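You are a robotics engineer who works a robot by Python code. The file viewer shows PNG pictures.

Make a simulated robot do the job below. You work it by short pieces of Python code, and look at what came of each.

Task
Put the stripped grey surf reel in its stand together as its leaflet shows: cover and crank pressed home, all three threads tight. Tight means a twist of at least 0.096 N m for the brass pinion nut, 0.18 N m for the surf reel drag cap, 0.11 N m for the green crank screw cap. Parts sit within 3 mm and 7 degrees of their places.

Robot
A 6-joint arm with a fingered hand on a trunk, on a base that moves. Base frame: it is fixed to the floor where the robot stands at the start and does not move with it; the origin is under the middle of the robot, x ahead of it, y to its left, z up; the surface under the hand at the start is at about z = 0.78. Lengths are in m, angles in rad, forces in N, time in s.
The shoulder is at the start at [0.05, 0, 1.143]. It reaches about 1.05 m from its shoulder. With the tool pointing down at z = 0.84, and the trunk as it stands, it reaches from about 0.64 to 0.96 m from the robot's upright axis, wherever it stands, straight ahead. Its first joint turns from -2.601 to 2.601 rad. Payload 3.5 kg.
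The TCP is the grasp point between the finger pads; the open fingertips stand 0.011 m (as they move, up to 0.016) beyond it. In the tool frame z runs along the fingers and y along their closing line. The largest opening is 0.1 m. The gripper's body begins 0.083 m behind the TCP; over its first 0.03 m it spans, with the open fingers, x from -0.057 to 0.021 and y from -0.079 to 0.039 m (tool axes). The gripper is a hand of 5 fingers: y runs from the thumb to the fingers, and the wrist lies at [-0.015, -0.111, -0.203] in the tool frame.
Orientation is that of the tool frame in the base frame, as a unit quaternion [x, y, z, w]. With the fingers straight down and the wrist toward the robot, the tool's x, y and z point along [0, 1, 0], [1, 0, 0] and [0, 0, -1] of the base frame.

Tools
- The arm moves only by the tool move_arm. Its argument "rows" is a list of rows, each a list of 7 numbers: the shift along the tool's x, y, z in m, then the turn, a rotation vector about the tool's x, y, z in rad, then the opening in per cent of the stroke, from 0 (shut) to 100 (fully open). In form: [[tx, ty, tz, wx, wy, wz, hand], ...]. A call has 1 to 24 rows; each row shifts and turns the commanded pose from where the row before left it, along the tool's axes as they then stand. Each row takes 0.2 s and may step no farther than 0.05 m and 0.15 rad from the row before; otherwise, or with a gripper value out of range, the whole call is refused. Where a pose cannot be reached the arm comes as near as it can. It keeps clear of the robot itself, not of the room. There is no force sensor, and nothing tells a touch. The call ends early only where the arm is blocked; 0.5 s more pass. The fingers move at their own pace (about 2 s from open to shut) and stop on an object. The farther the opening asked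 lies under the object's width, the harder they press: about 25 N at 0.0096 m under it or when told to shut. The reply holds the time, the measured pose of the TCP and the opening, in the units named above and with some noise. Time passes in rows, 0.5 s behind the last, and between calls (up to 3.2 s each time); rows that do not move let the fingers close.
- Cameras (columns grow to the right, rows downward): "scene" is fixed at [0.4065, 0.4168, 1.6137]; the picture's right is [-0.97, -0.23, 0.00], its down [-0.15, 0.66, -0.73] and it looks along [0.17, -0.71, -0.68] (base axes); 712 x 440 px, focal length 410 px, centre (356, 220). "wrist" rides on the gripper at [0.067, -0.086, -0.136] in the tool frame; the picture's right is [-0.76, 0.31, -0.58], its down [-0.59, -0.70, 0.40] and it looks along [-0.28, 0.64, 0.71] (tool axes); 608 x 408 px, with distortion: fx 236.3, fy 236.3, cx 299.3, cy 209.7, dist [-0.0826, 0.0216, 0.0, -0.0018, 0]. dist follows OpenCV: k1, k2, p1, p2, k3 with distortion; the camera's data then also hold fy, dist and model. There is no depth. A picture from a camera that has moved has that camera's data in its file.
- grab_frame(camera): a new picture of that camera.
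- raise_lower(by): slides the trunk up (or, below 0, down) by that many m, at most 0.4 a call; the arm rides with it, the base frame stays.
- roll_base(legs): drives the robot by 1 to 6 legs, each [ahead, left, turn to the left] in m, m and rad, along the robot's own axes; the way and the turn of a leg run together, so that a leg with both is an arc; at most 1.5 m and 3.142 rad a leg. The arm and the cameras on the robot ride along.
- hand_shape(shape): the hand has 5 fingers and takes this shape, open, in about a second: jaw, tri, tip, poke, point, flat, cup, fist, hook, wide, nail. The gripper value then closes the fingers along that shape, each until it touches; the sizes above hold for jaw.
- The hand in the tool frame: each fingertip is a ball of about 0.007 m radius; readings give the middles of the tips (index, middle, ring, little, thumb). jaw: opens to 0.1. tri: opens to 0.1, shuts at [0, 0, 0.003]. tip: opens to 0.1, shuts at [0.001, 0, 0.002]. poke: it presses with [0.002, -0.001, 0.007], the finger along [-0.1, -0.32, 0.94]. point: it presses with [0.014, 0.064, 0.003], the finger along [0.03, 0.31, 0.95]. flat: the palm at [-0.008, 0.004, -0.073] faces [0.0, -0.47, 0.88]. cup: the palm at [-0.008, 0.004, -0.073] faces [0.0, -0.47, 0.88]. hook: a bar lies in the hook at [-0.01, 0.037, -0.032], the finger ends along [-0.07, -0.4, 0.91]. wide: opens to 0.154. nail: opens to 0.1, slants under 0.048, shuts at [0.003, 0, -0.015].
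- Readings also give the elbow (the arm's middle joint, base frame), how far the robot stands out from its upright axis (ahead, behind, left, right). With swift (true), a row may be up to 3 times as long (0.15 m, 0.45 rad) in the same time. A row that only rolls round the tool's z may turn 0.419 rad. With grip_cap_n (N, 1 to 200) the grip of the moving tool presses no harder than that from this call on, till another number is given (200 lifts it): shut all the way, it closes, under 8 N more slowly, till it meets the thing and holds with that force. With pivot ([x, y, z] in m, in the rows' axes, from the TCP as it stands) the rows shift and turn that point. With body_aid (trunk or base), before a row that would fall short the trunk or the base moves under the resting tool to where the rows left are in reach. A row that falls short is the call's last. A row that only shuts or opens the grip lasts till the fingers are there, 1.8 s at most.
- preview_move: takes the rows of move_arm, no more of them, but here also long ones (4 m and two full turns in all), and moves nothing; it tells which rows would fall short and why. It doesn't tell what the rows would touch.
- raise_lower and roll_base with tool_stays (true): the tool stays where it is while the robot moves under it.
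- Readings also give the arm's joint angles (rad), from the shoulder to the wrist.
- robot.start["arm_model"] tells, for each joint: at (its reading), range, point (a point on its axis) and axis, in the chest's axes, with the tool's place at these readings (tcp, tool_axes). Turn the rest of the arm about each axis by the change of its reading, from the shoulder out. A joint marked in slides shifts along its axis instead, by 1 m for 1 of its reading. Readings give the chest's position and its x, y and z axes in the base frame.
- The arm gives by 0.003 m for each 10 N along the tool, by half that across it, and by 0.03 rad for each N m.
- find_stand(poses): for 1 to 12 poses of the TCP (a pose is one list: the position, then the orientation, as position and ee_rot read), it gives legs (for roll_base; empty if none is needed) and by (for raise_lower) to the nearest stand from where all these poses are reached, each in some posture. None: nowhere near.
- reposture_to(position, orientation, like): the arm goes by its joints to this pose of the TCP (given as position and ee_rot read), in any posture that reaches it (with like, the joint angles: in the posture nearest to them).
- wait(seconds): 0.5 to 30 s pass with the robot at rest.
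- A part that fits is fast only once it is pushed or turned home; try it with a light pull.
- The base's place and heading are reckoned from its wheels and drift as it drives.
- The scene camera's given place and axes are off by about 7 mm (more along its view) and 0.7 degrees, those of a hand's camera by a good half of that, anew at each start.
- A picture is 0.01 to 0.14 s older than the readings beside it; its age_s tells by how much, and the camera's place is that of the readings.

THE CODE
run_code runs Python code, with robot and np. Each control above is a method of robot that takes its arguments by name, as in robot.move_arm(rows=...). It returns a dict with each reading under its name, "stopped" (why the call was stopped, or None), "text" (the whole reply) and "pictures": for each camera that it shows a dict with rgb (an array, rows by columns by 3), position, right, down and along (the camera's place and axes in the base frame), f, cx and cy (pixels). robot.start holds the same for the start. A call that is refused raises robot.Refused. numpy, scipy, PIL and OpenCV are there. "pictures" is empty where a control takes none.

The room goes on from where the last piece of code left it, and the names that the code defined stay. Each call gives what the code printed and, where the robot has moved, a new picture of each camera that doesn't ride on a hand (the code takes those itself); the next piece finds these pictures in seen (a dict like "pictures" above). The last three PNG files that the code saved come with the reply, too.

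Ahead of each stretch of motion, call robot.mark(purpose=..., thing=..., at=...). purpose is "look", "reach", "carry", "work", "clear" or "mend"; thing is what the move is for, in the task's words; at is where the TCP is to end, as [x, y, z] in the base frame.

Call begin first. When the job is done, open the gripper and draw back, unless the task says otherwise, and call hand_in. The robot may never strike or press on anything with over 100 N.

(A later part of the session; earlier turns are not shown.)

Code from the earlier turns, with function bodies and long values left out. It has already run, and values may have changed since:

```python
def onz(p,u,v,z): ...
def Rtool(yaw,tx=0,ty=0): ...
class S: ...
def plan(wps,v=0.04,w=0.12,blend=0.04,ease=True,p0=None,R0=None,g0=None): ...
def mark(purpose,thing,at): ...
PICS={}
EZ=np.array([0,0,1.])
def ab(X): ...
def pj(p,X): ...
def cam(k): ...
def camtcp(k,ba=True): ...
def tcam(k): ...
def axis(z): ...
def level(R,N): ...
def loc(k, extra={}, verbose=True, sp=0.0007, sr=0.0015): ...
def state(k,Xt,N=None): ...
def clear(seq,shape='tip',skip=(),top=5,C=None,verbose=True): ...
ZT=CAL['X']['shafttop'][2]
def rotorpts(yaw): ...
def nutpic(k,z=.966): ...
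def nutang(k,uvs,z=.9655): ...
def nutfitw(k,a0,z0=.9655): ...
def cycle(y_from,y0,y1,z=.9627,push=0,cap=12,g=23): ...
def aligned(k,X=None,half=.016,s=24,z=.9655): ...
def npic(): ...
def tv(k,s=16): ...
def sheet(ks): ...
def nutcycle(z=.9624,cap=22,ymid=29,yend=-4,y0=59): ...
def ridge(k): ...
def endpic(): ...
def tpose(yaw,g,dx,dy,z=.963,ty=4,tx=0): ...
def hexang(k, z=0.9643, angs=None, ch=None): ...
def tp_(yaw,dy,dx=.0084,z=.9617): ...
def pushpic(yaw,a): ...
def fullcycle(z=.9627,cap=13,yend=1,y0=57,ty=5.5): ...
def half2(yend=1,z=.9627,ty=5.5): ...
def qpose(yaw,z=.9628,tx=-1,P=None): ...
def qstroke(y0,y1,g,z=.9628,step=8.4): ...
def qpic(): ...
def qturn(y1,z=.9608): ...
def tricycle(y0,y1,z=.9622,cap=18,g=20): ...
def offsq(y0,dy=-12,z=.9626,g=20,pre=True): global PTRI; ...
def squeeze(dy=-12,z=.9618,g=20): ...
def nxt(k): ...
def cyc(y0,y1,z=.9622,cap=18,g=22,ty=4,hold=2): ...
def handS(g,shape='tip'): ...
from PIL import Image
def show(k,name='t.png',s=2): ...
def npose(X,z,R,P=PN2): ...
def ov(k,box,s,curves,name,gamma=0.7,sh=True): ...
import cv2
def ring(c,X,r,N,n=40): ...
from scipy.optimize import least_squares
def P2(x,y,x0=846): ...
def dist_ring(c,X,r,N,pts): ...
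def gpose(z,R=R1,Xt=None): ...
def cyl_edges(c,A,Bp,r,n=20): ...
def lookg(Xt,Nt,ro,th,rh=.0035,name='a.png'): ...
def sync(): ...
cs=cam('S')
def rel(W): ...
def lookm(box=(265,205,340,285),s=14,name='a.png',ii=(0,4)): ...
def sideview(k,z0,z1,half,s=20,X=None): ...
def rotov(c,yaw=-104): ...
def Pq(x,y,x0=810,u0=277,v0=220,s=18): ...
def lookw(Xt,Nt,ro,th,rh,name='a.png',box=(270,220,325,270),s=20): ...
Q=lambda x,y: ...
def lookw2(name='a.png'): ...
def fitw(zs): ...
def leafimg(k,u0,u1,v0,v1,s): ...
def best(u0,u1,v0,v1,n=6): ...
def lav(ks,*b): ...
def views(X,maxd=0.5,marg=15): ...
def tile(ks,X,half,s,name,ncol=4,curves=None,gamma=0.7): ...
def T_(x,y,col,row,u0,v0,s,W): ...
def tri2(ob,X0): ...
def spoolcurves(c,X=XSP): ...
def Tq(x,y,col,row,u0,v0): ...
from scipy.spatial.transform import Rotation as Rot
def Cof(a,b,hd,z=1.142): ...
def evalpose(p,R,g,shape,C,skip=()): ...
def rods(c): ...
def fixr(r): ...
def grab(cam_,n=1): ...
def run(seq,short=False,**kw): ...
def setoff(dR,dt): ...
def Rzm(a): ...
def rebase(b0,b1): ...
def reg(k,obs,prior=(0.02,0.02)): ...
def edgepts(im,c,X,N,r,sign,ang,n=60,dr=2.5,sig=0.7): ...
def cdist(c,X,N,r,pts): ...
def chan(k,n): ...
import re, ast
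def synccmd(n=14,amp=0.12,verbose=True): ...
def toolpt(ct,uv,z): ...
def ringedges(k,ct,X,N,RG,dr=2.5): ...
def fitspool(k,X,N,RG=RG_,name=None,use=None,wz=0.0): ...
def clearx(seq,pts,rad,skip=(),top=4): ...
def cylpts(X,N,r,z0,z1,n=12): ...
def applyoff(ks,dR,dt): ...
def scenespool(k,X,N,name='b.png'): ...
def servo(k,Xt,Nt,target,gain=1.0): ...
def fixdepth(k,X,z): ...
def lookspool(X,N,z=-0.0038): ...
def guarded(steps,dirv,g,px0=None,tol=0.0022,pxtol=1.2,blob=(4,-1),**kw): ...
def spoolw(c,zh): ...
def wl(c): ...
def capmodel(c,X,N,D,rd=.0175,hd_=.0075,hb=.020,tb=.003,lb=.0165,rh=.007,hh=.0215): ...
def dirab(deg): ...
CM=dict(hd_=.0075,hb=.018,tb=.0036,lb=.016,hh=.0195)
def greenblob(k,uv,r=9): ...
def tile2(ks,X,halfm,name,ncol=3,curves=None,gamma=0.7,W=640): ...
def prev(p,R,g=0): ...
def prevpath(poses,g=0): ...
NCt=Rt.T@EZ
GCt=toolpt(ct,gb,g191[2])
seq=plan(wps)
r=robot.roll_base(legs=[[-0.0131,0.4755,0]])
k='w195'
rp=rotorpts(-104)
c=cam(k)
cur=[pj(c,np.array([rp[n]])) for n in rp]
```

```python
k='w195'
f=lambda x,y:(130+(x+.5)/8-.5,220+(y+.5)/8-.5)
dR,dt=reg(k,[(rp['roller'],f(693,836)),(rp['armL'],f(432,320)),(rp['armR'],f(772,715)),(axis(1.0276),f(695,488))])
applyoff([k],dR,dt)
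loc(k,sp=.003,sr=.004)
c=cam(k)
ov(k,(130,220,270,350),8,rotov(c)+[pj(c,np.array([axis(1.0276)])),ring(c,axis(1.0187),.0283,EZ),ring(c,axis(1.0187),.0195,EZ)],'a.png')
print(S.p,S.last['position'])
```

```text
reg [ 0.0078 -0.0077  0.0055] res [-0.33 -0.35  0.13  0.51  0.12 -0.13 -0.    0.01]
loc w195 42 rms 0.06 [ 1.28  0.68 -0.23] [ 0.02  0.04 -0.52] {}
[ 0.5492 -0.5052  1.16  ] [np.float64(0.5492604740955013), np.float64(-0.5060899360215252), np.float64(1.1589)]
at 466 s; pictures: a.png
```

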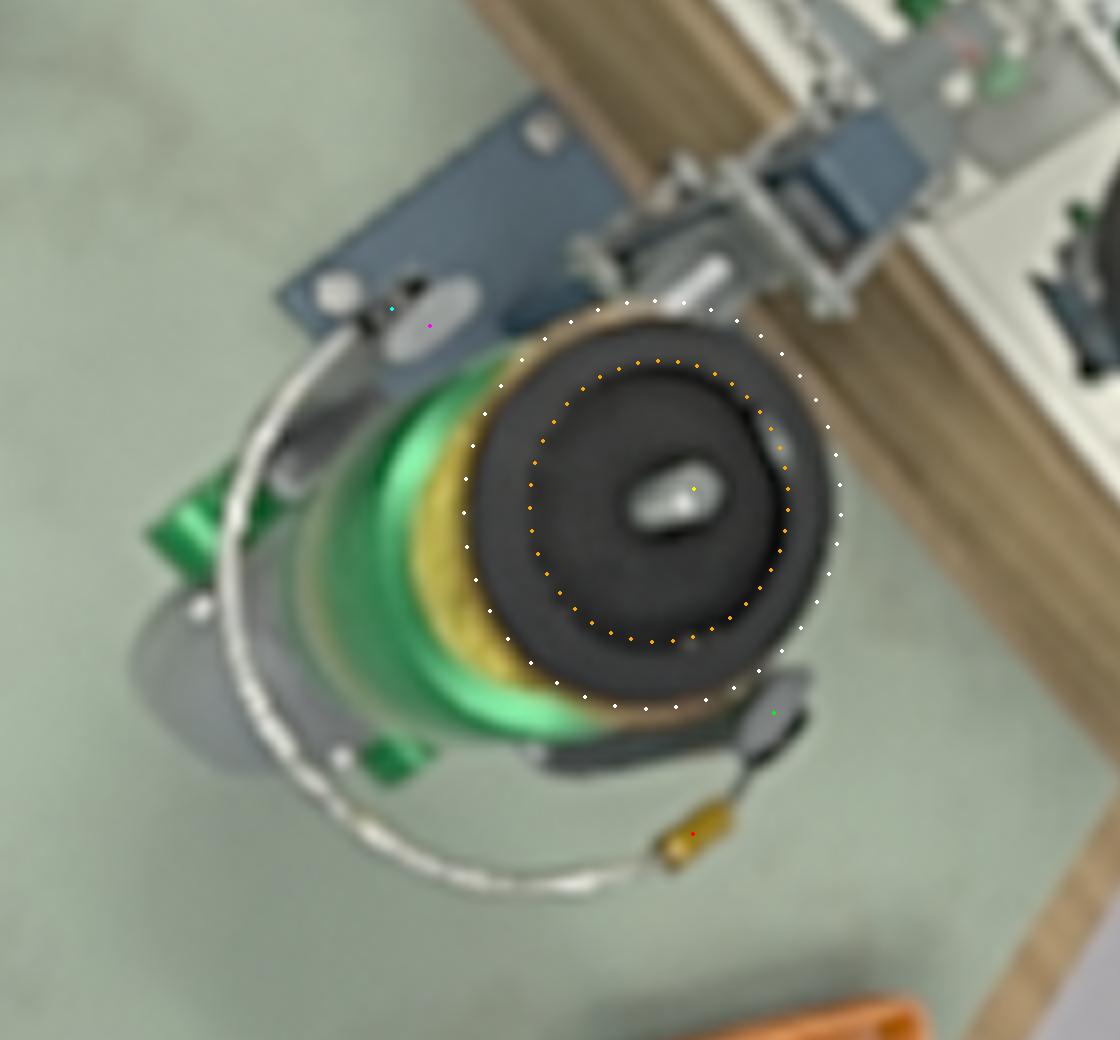

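```python
def absorb(k):
    tp1,R1=camtcp(k); tp0,R0=camtcp(k,False)
    rv=Rot.from_matrix(R1@R0.T).as_rotvec(); Q=Rzm(rv[2]); d=tp1-Q@tp0; d[2]=0
    print('absorb',np.round((tp1-tp0)*1e3,2),np.round(np.degrees(rv),2))
    applyoff([k],Q,d); loc(k,sp=.002,sr=.003)
absorb('w195')
k='w195'
tp,Rt=camtcp(k); print(tp,S.last['position'],S.p)
print(CM, GCt, NCt)
ct=tcam(k)
print('green now',greenblob(k,(300,249)),'w193',greenblob('w193',(300,249)),'model',pj(ct,GCt[None]))
Dt=np.array([1.,0,0]); Dt-=NCt*(Dt@NCt); Dt/=np.linalg.norm(Dt)
I1=ov(k,(255,215,335,290),10,capmodel(ct,GCt-0.0195*NCt,NCt,Dt,**CM),None,gamma=0.5)
I2=ov('w193',(255,215,335,290),10,[],None,gamma=0.5)
I=Image.new('RGB',(1600,750)); I.paste(I1,(0,0)); I.paste(I2,(800,0)); I.save('a.png')
sc=grab('scene',8); PICS['sc_c1']=sc
Xw=tp+Rt@(GCt-0.0195*NCt)
ov(sc,(355,60,415,115),14,capmodel(cs,Xw,Rt@NCt,Rt@Dt,**CM),'b.png',gamma=0.6)
for y in range(120,-150,-15):
    R=level(Rtool(-14+y),NCt); p=axis(1.045)-R@GCt
    print(y,prev(p,R)[0],end='; ')
```

```text
absorb [ 0.43 -0.18 -0.33] [ 0.02  0.04 -0.52]
loc w195 42 rms 0.05 [ 0.12  0.3  -0.24] [ 0.    0.04 -0.04] {}
[ 0.5487 -0.5082  1.1595] [np.float64(0.5497071146162983), np.float64(-0.5062754013799893), np.float64(1.1589)] [ 0.5497 -0.5054  1.16  ]
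{'hd_': 0.0075, 'hb': 0.018, 'tb': 0.0036, 'lb': 0.016, 'hh': 0.0195} [-0.0003  0.0021  0.001 ] [-0.1544  0.0534 -0.9866]
green now [299.3697 248.8606] w193 [299.4518 248.5482] model [[299.4518 248.5482]]
120 True; 105 True; 90 True; 75 True; 60 True; 45 True; 30 True; 15 True; 0 True; -15 True; -30 True; -45 True; -60 True; -75 True; -90 False; -105 False; -120 False; -135 False;
at 466 s; pictures: scene, a.png, b.png
```

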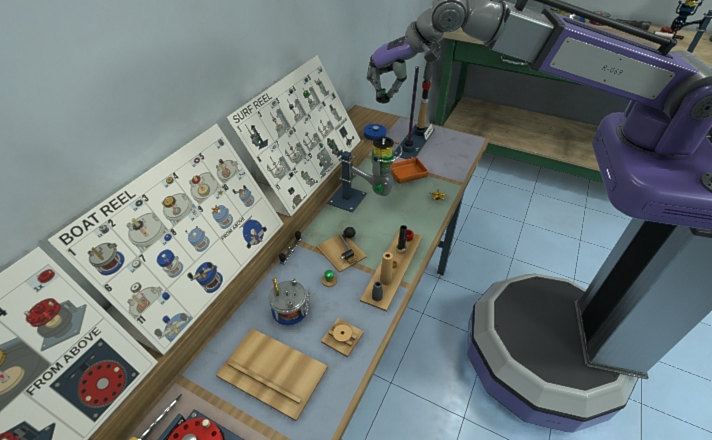

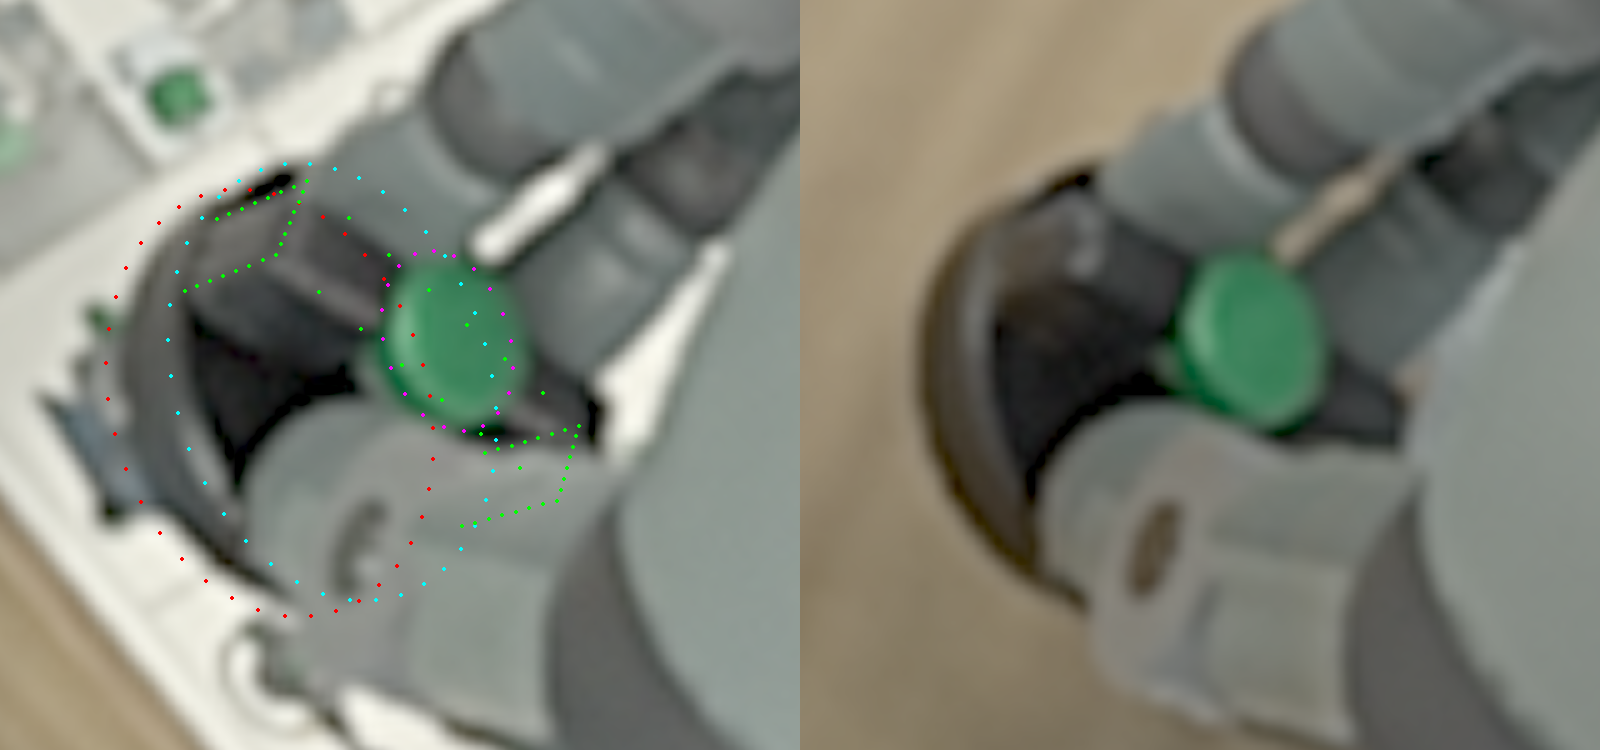

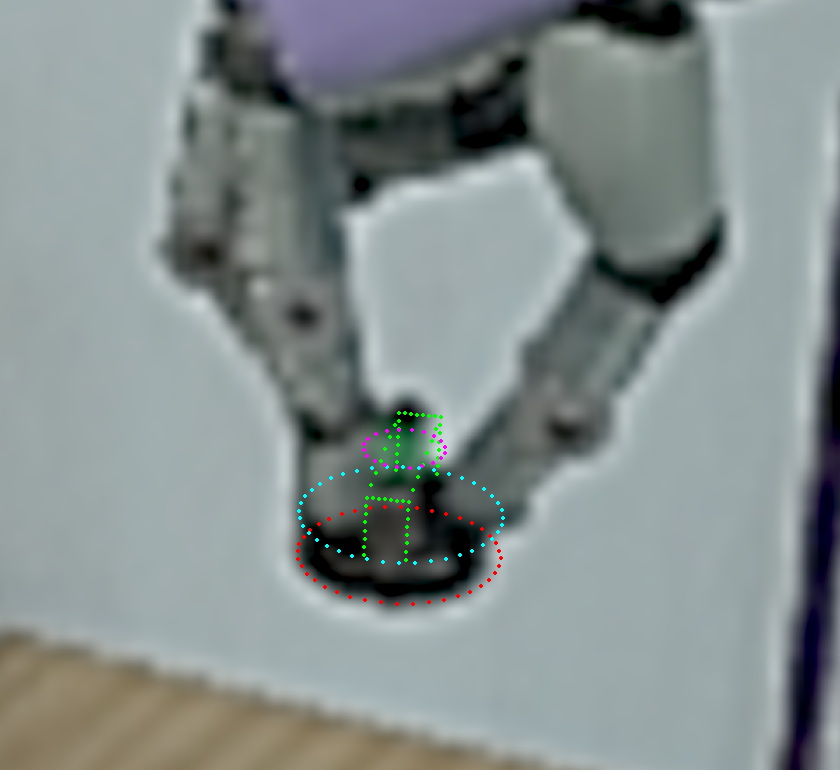

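```python
I2=ov('w194',(255,215,335,290),14,[],'a.png',gamma=0.45)
print([k for k in PICS if k.startswith('w1') and len(k)==4 and int(k[1:])>=183])
for k in ['w%d'%i for i in range(186,196)]:
    print(k,np.round(PICS[k]['tcp'],4))
```

```text
['w183', 'w184', 'w185', 'w186', 'w187', 'w188', 'w189', 'w190', 'w191', 'w192', 'w193', 'w194', 'w195']
w186 [ 0.7386 -0.9977  0.8294]
w187 [ 0.7413 -0.9934  0.8   ]
w188 [ 0.7417 -0.9946  0.7991]
w189 [ 0.7391 -0.9941  0.8095]
w190 [ 0.7392 -0.9941  0.8094]
w191 [ 0.7429 -0.9922  0.7999]
w192 [ 0.7428 -0.9925  0.8001]
w193 [ 0.7365 -0.9918  0.8299]
w194 [ 0.5565 -0.9852  1.1585]
w195 [ 0.5497 -0.5063  1.1589]
at 466 s; pictures: a.png
```

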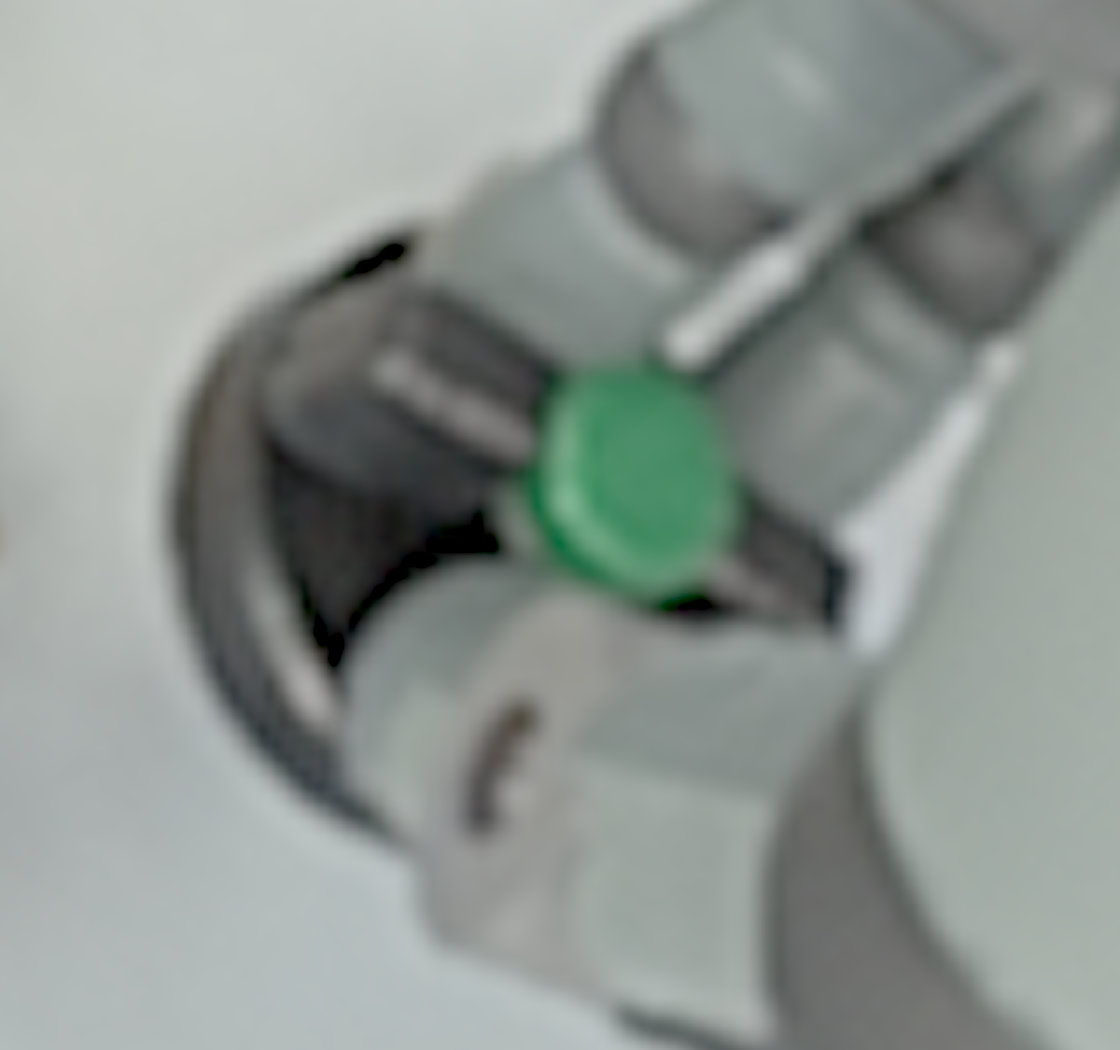

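```python
ims=[]
for k in ['w185','w186','w187','w189','w191','w192']:
    g=chan(k,'gr'); 
    c=cam(k); u=pj(c,np.array([[0.741,-0.994,0.79]]))[0]
    ims.append(ov(k,(int(u[0])-40,int(u[1])-40,int(u[0])+40,int(u[1])+40),8,[],None,gamma=0.5)); print(k,u)
I=Image.new('RGB',(1920,1280))
for i,m in enumerate(ims): I.paste(m,((i%3)*640,(i//3)*640))
I.save('a.png')
```

```text
w185 [454.1768 321.9536]
w186 [267.633  253.8658]
w187 [291.2479 249.9174]
w189 [282.9286 256.5607]
w191 [288.307  254.9524]
w192 [288.3707 254.6586]
at 466 s; pictures: a.png
```

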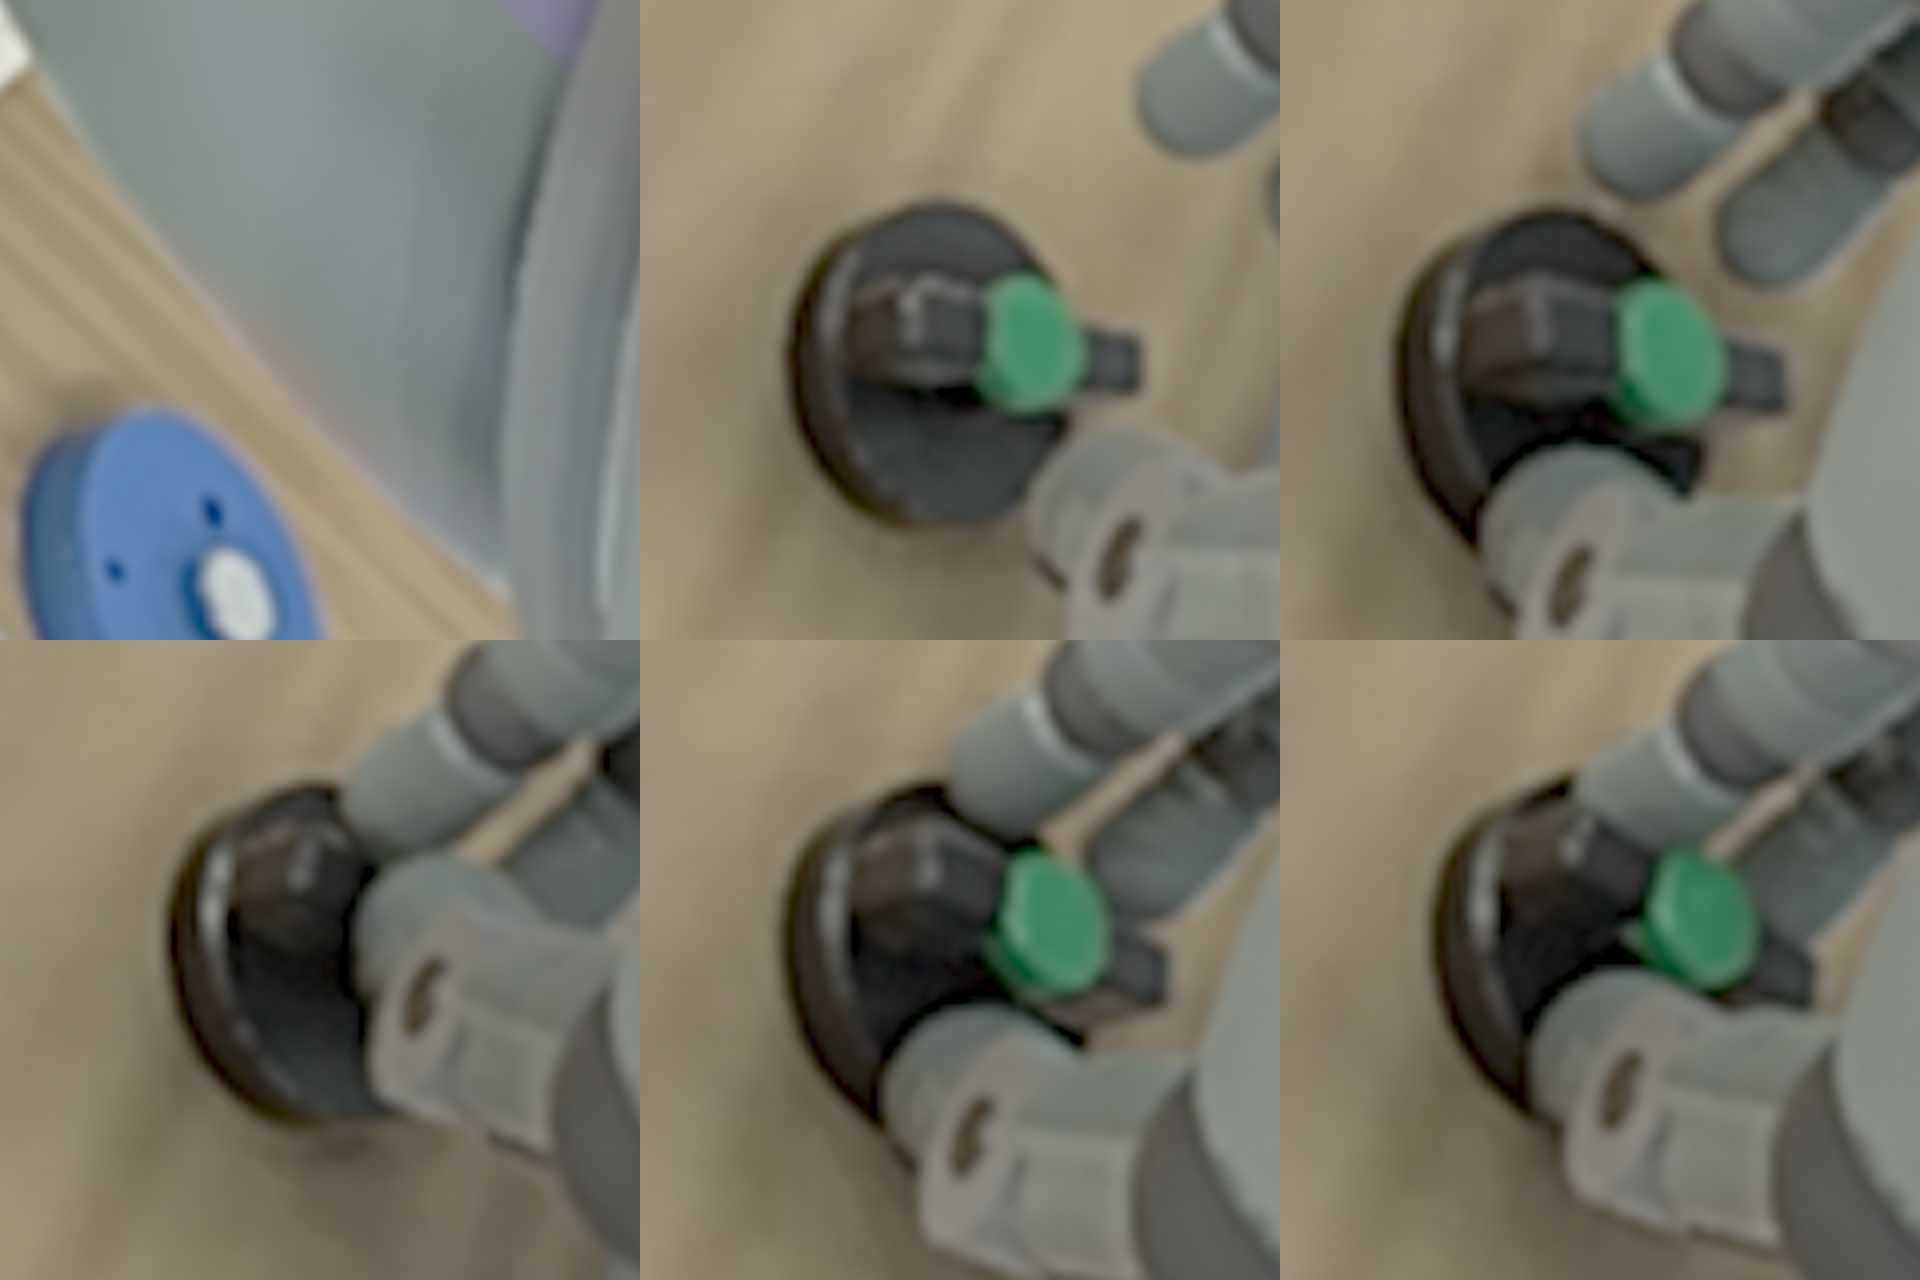

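```python
def contour(k,ch,level_,box,sig=0.5,up=8):
    g=cv2.GaussianBlur(chan(k,ch),(0,0),sig); u0,v0,u1,v1=box
    sub=cv2.resize(g[v0:v1,u0:u1],None,fx=up,fy=up,interpolation=cv2.INTER_CUBIC)
    cs_,_=cv2.findContours((sub>level_).astype(np.uint8),cv2.RETR_LIST,cv2.CHAIN_APPROX_NONE)
    return [ (c[:,0,:]+0.5)/up-0.5+[u0,v0] for c in cs_ if len(c)>60]
def greenedge(k,uv):
    g=chan(k,'gr'); u,v=int(uv[0]),int(uv[1]); mx=np.median(g[v-2:v+3,u-2:u+3])
    cc=contour(k,'gr',0.42*mx,(u-16,v-16,u+17,v+17)); cc.sort(key=lambda c:np.linalg.norm(c.mean(0)-uv)); return cc[0][::8]
def hullpts(c,rings_):
    P_=np.vstack([ring(c,X,r,N,90) for X,r,N in rings_]).astype(np.float32)
    return cv2.convexHull(P_)
def hulld(h,pts): return np.array([-cv2.pointPolygonTest(h,(float(p[0]),float(p[1])),True) for p in pts])
# rough cap position from the green blob
GB={'w186':(267.6-40+ (1030-640)/8,253.9-40+342/8),'w187':(291-40+(1672-1280)/8,249-40+352/8),'w191':(288-40+(1055-640)/8,254-40+(922-640)/8)}
ED={}
for k,uv in GB.items():
    uv=greenblob(k,uv); c=cam(k); Xg=onz(c,uv[0],uv[1],0.7985); X0=np.array([Xg[0],Xg[1],0.7795])
    gs_=chan(k,'gs')
    lo=edgepts(gs_,c,X0,EZ,.0172,+1,[(120,235)],n=80,dr=3.5)
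    upang={'w186':[(60,100),(250,300)],'w187':[(250,295)],'w191':[(255,270)]}[k]
    up=edgepts(gs_,c,X0+[0,0,.0075],EZ,.0172,+1,upang,n=80,dr=3.5)
    ED[k]=dict(X0=X0,lo=lo,up=up,g=greenedge(k,uv))
def fshape(x):
    rd,h0,h1,hg,rg_,tg=x[:6]; out=[]
    for i,k in enumerate(ED):
        c=cam(k); X=np.array([x[6+3*i],x[7+3*i],0.779+x[8+3*i]]); e=ED[k]
        out+=[hulld(hullpts(c,[(X+h0*EZ,rd,EZ),(X+h1*EZ,rd,EZ)]),np.vstack([e['lo'],e['up']])),0.5*hulld(hullpts(c,[(X+hg*EZ,rg_,EZ),(X+(hg-tg)*EZ,rg_,EZ)]),e['g']),[x[8+3*i]/0.003]]
    return np.r_[np.concatenate(out),h0/0.002,(tg-.002)/0.002]
x0=np.r_[.0172,.0005,.0075,.0195,.0065,.002,np.concatenate([[*ED[k]['X0'][:2],0] for k in ED])]
s=least_squares(fshape,x0,x_scale=1e-3,diff_step=None,jac='3-point' if False else lambda x: np.array([(fshape(x+d*1e-4)-fshape(x-d*1e-4))/2e-4 for d in np.eye(len(x))]).T,loss='soft_l1',f_scale=.3)
print(np.round(s.x*1e3,2),s.fun.std()); SH=s.x[:6].copy()
I=Image.new('RGB',(1920,640))
for i,k in enumerate(ED):
    c=cam(k); X=np.array([s.x[6+3*i],s.x[7+3*i],0.779+s.x[8+3*i]]); u=pj(c,X[None]+[0,0,.011])[0]; e=ED[k]
    I.paste(ov(k,(int(u[0])-32,int(u[1])-32,int(u[0])+32,int(u[1])+32),10,[np.vstack([e['lo'],e['up'],e['g']]),ring(c,X+SH[1]*EZ,SH[0],EZ),ring(c,X+SH[2]*EZ,SH[0],EZ),ring(c,X+SH[3]*EZ,SH[4],EZ,20)],None,gamma=.5),(640*i,0))
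I.save('a.png')
```

```text
[  17.8    -0.03    7.47   19.92    6.47    0.91  742.75 -996.15    0.55  742.55 -997.64   -0.55  743.85 -989.89   -0.08] 0.2309509109322701
at 466 s; pictures: a.png
```

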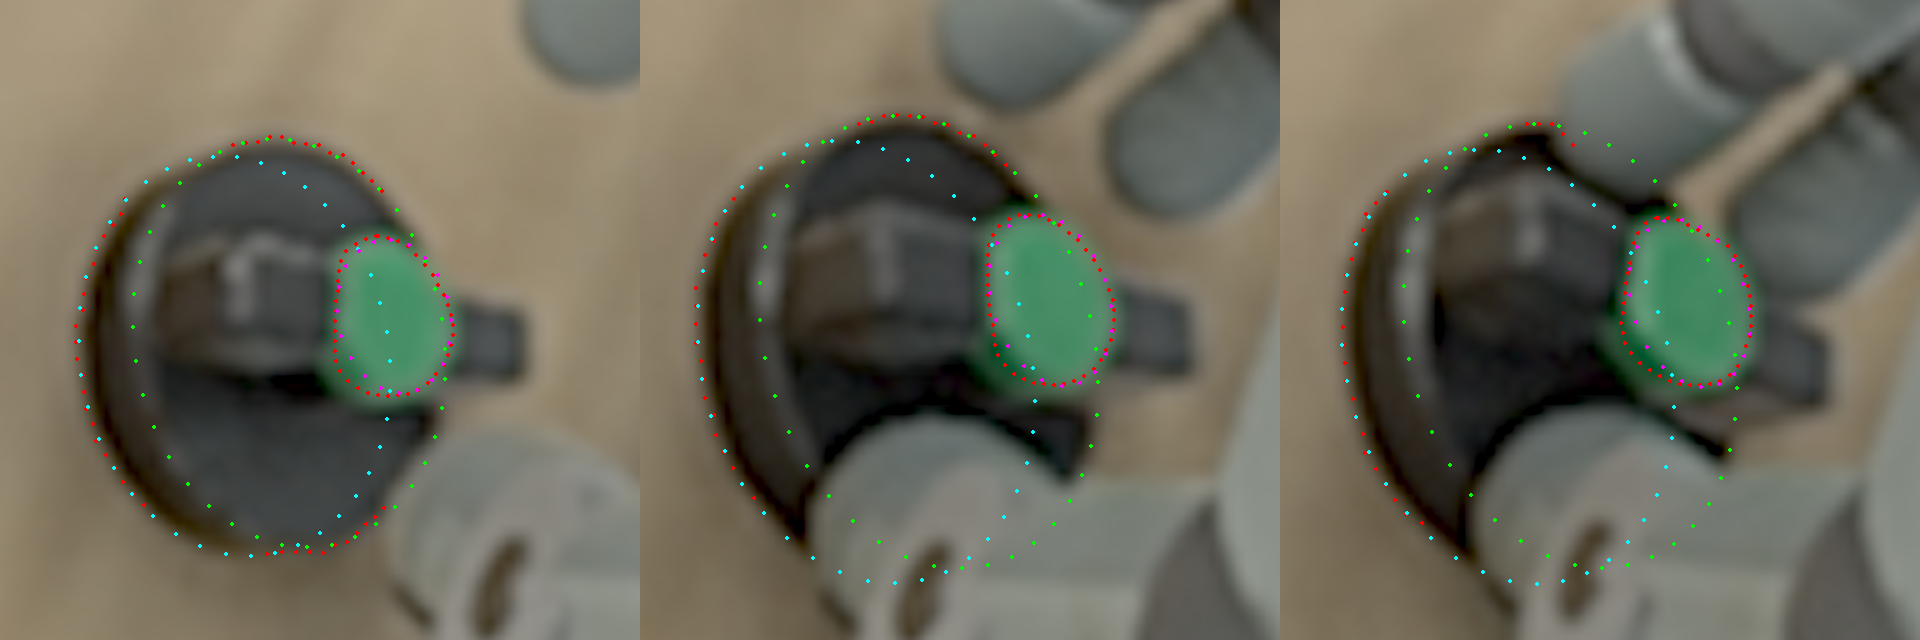

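```python
def capedges(k,c,X,N,lo=((105,250),),dr=3.0):
    e=edgepts(chan(k,'gs'),c,X,N,SH[0],+1,list(lo),n=100,dr=dr)
    ug=pj(c,(X+SH[3]*N)[None])[0]
    return e,greenedge(k,greenblob(k,ug))
def nvec(a,b,N0):
    e1=np.cross(N0,[0,1,0]);e1/=np.linalg.norm(e1);e2=np.cross(N0,e1);n=N0+a*e1+b*e2;return n/np.linalg.norm(n)
def capres(c,X,N,e,g):
    return np.r_[hulld(hullpts(c,[(X,SH[0],N),(X+SH[2]*N,SH[0],N)]),e),0.5*hulld(hullpts(c,[(X+SH[3]*N,SH[4],N),(X+(SH[3]-SH[5])*N,SH[4],N)]),g)]
def numjac(f,h): return lambda x: np.array([(f(x+d*h)-f(x-d*h))/(2*(d*h).sum()) for d in np.eye(len(x))]).T
def fitcap(k,X0,N0,zprior=0.001,nprior=0.1,lo=((105,250),),c=None,name=None):
    c=c or tcam(k); e,g=capedges(k,c,X0,N0,lo)
    f=lambda x: np.r_[capres(c,x[:3],nvec(x[3],x[4],N0),e,g)/0.3,(x[2]-X0[2])/zprior,x[3:]/nprior]
    s=least_squares(f,np.r_[X0,0,0],jac=numjac(f,np.array([1e-4]*3+[5e-3]*2)),x_scale=[1e-3]*3+[.05]*2,loss='soft_l1')
    X,N=s.x[:3],nvec(s.x[3],s.x[4],N0); cov=np.linalg.inv(s.jac.T@s.jac)
    print(k,'X',np.round(X*1e3,2),'N',np.round(N,3),'top',np.round((X+SH[3]*N)*1e3,2),'rms',(s.fun[:-3].std()*.3).round(2),'sd',np.round(np.sqrt(np.diag(cov))*[1e3,1e3,1e3,57,57],2))
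    u=pj(c,(X+.011*N)[None])[0]
    I=ov(k,(int(u[0])-32,int(u[1])-32,int(u[0])+32,int(u[1])+32),10,[np.vstack([e,g]),ring(c,X,SH[0],N),ring(c,X+SH[2]*N,SH[0],N),ring(c,X+SH[3]*N,SH[4],N,20)],name,gamma=.6)
    return X,N,I
I=Image.new('RGB',(1920,1280))
for i,k in enumerate(['w192','w193','w194']):
    for j,zp in enumerate((0.0003,0.01)):
        X,N,m=fitcap(k,GCt-0.0195*NCt,NCt,zprior=zp); I.paste(m,(640*i,640*j))
I.save('a.png')
tp,Rt=camtcp('w192'); print('table normal in tool at w192',Rt.T@EZ,'table z in tool', (tp[2]-0.779))
```

```text
w192 X [ 1.82  2.91 20.39] N [-0.131 -0.01  -0.991] top [-0.8   2.7   0.64] rms 0.22 sd [0.16 0.26 0.32 0.78 0.95]
w192 X [ 1.66  3.22 21.15] N [-0.141 -0.001 -0.99 ] top [-1.15  3.19  1.43] rms 0.22 sd [0.21 0.37 0.72 0.92 1.06]
w193 X [ 1.1   2.99 20.27] N [-0.072 -0.042 -0.996] top [-0.34  2.15  0.41] rms 0.2 sd [0.14 0.23 0.28 0.67 0.84]
w193 X [ 1.08  3.03 20.38] N [-0.074 -0.041 -0.996] top [-0.39  2.22  0.52] rms 0.2 sd [0.22 0.38 0.8  0.87 1.  ]
w194 X [ 0.65  3.56 20.24] N [-0.058 -0.085 -0.995] top [-0.52  1.87  0.42] rms 0.24 sd [0.16 0.23 0.29 0.77 0.83]
w194 X [ 0.68  3.51 20.1 ] N [-0.057 -0.087 -0.995] top [-0.45  1.78  0.29] rms 0.24 sd [0.26 0.43 0.92 1.01 1.05]
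table normal in tool at w192 [-0.1544  0.0534 -0.9866] table z in tool 0.020771881478204524
at 466 s; pictures: a.png
```

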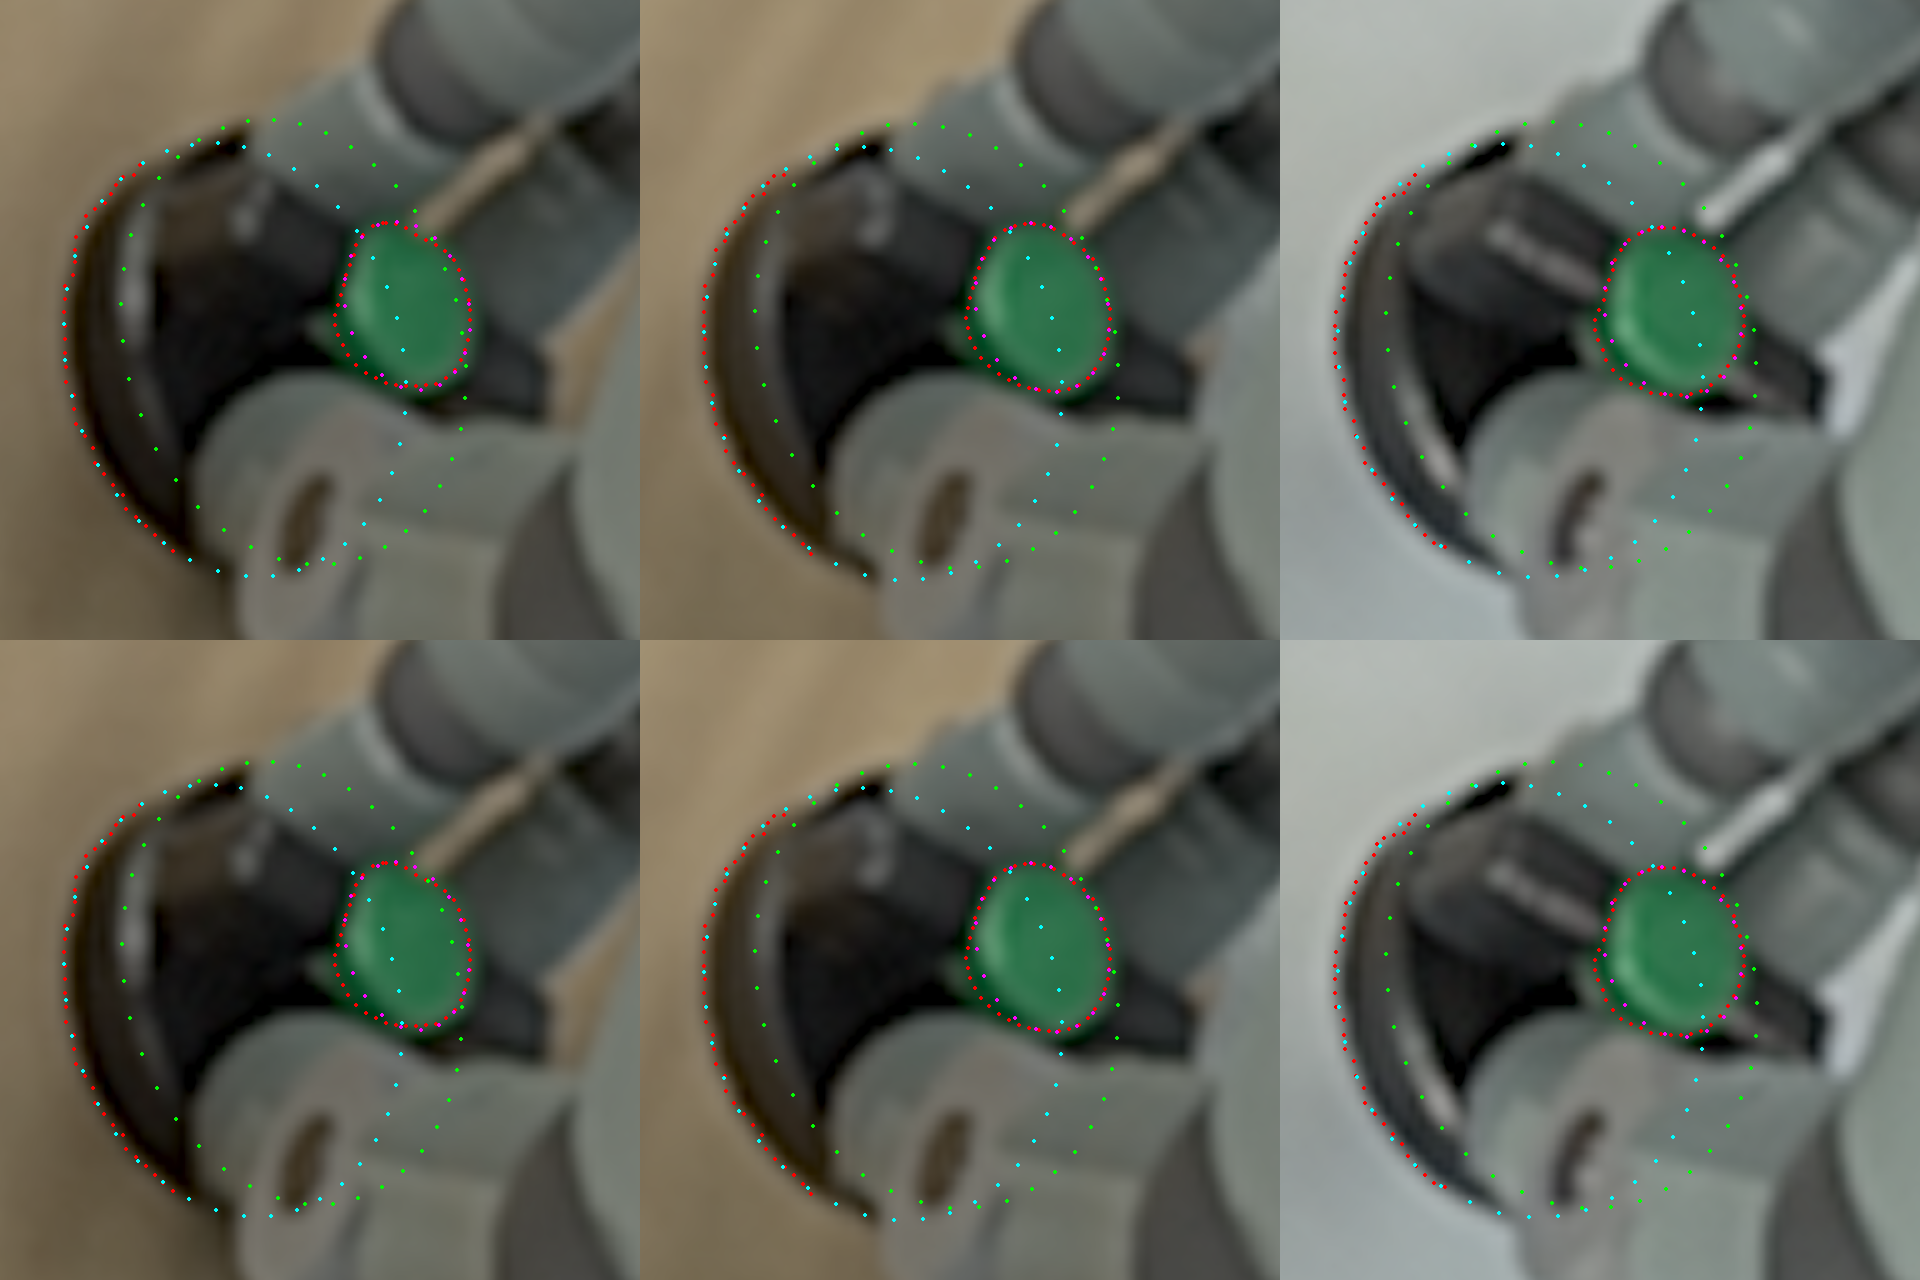

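```python
XU=np.array([0.0009,0.0029,0.0202]); NU=np.array([-0.07,-0.04,-0.997]); NU/=np.linalg.norm(NU)
def cpose(yaw,z,X=None,N=None,off=(0,0)):
    X=XU if X is None else X; N=NU if N is None else N
    R=level(Rtool(-14+yaw),N); return axis(z)+np.array([off[0],off[1],0])-R@X,R
p1,R1=cpose(100,1.075); p2,R2=cpose(100,1.056)
seq=plan([(p1,R1,0),(p2,R2,0)],v=0.02,w=0.14)
print(len(seq),prevpath([(s[0],s[1]) for s in seq]))
path=[(s[0],s[1]) for s in seq][-1:]+[cpose(y,1.02) for y in range(100,-81,-10)]
print(prevpath(path))
print(clear(seq,'tri') if False else '')
```

```text
13 (False, "would fall short: row 11, 12 (row 11: the arm would meet the robot's body; short by 0.005 m and 0.105 rad; no clear posture reaches the last pose from here; it does with the base -0.1 m ahead and 0.0 to the left; it does with the tool turned by [0.262, -0.017, 0.017] rad about the base axes; with body_aid the robot looks for a place from which the rows are in reach)")
(False, "would fall short: row 1 (row 1: the arm would meet the robot's body; short by 0.004 m and 0.07 rad; another posture of the arm reaches the last pose; with body_aid the robot looks for a place from which the rows are in reach)")
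at 466 s; pictures: scene
```

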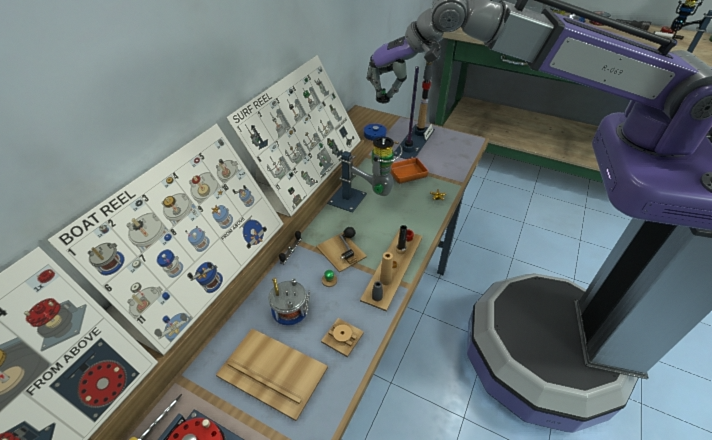

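```python
def yawrange(N,z,X=XU,step=5):
    out=[]
    for sg in (1,-1):
        lo=15
        ys=list(range(15,15+sg*125,sg*step))
        # walk in steps of 10 within 24 rows
        poses=[cpose(y,z,X,N) for y in ys[:24]]
        ok,t=prevpath(poses)
        m=re.search(r'row (\d+)',t)
        out.append(ys[23] if ok else ys[int(m.group(1))-2])
    return out
for N in [NU,np.array([0,0,-1.]),np.array([-.1,0,-1]),np.array([-.15,0,-1]),np.array([-.1,.07,-1]),np.array([0,.07,-1]),np.array([-.15,.07,-1])]:
    N=N/np.linalg.norm(N); print(np.round(N,2),[yawrange(N,z) for z in (1.045,1.015)])
```

```text
[-0.07 -0.04 -1.  ] [[105, -95], [130, -100]]
[ 0.  0. -1.] [[90, -95], [95, -100]]
[-0.1  0.  -1. ] [[130, -90], [130, -95]]
[-0.15  0.   -0.99] [[130, -85], [130, -90]]
[-0.1   0.07 -0.99] [[130, -85], [130, -90]]
[ 0.    0.07 -1.  ] [[90, -95], [95, -95]]
[-0.15  0.07 -0.99] [[130, -85], [130, -85]]
at 466 s; pictures: scene
```

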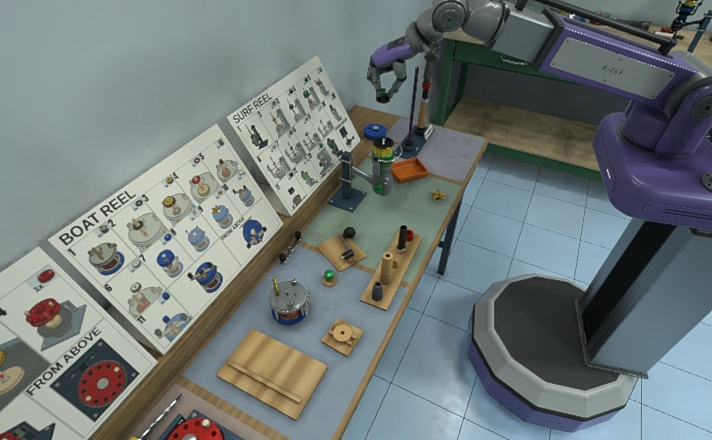

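```python
p1,R1=cpose(78,1.060); p2,R2=cpose(95,1.042)
seq=plan([(p1,R1,0),(p2,R2,0)],v=0.02,w=0.14)
ok=prevpath([(s[0],s[1]) for s in seq]); print(len(seq),ok)
if ok[0]:
    mark('carry','surf reel drag cap',cpose(95,1.022)[0])
    run(seq,grip_cap_n=8)
    k=npic(); loc(k,sp=.002,sr=.003); c=cam(k); tp,Rt=camtcp(k)
    X,N,I1=fitcap(k,XU,NU,zprior=.0004)
    W=state(k,X,N)
    I2=ov(k,(225,205,345,325),8,[ring(c,axis(1.0187),.0283,EZ),ring(c,axis(1.0187),.0195,EZ),ring(c,axis(ZT),.003,EZ,12)]+rotov(c),None,gamma=.6)
    I=Image.new('RGB',(1600,960)); I.paste(I2,(0,0)); I.paste(I1,(960,0)); I.save('a.png'); show(k,'b.png',2)
```

```text
12 (True, 'every row is in reach')
t 469.4 pos [ 0.5462 -0.5126  1.0622] err mm [ 0.9  0.3 -0.1] rot err [-0.04 -0.07 -0.09] w 0.0068 q [0.021, 1.676, 0.0, 0.152, 0.592, -1.527, -1.449] stop None
w196 tips [0.0084, 0.009, 0.0035] [0.0007, -0.011, 0.0029]
loc w196 5 rms 0.16 [-0.12 -0.77  0.71] [-0.02 -0.12  0.01] {}
w196 X [ 0.65  1.83 24.62] N [-0.068  0.124 -0.99 ] top [-0.7   4.3   4.89] rms 1.05 sd [0.37 0.88 1.22 1.5  1.71]
part at [ 0.5463 -0.5139  1.037 ] off axis mm [ 0.2 -3. ] [0.0211 0.1625 0.9865]
at 469 s; pictures: scene, a.png, b.png
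```

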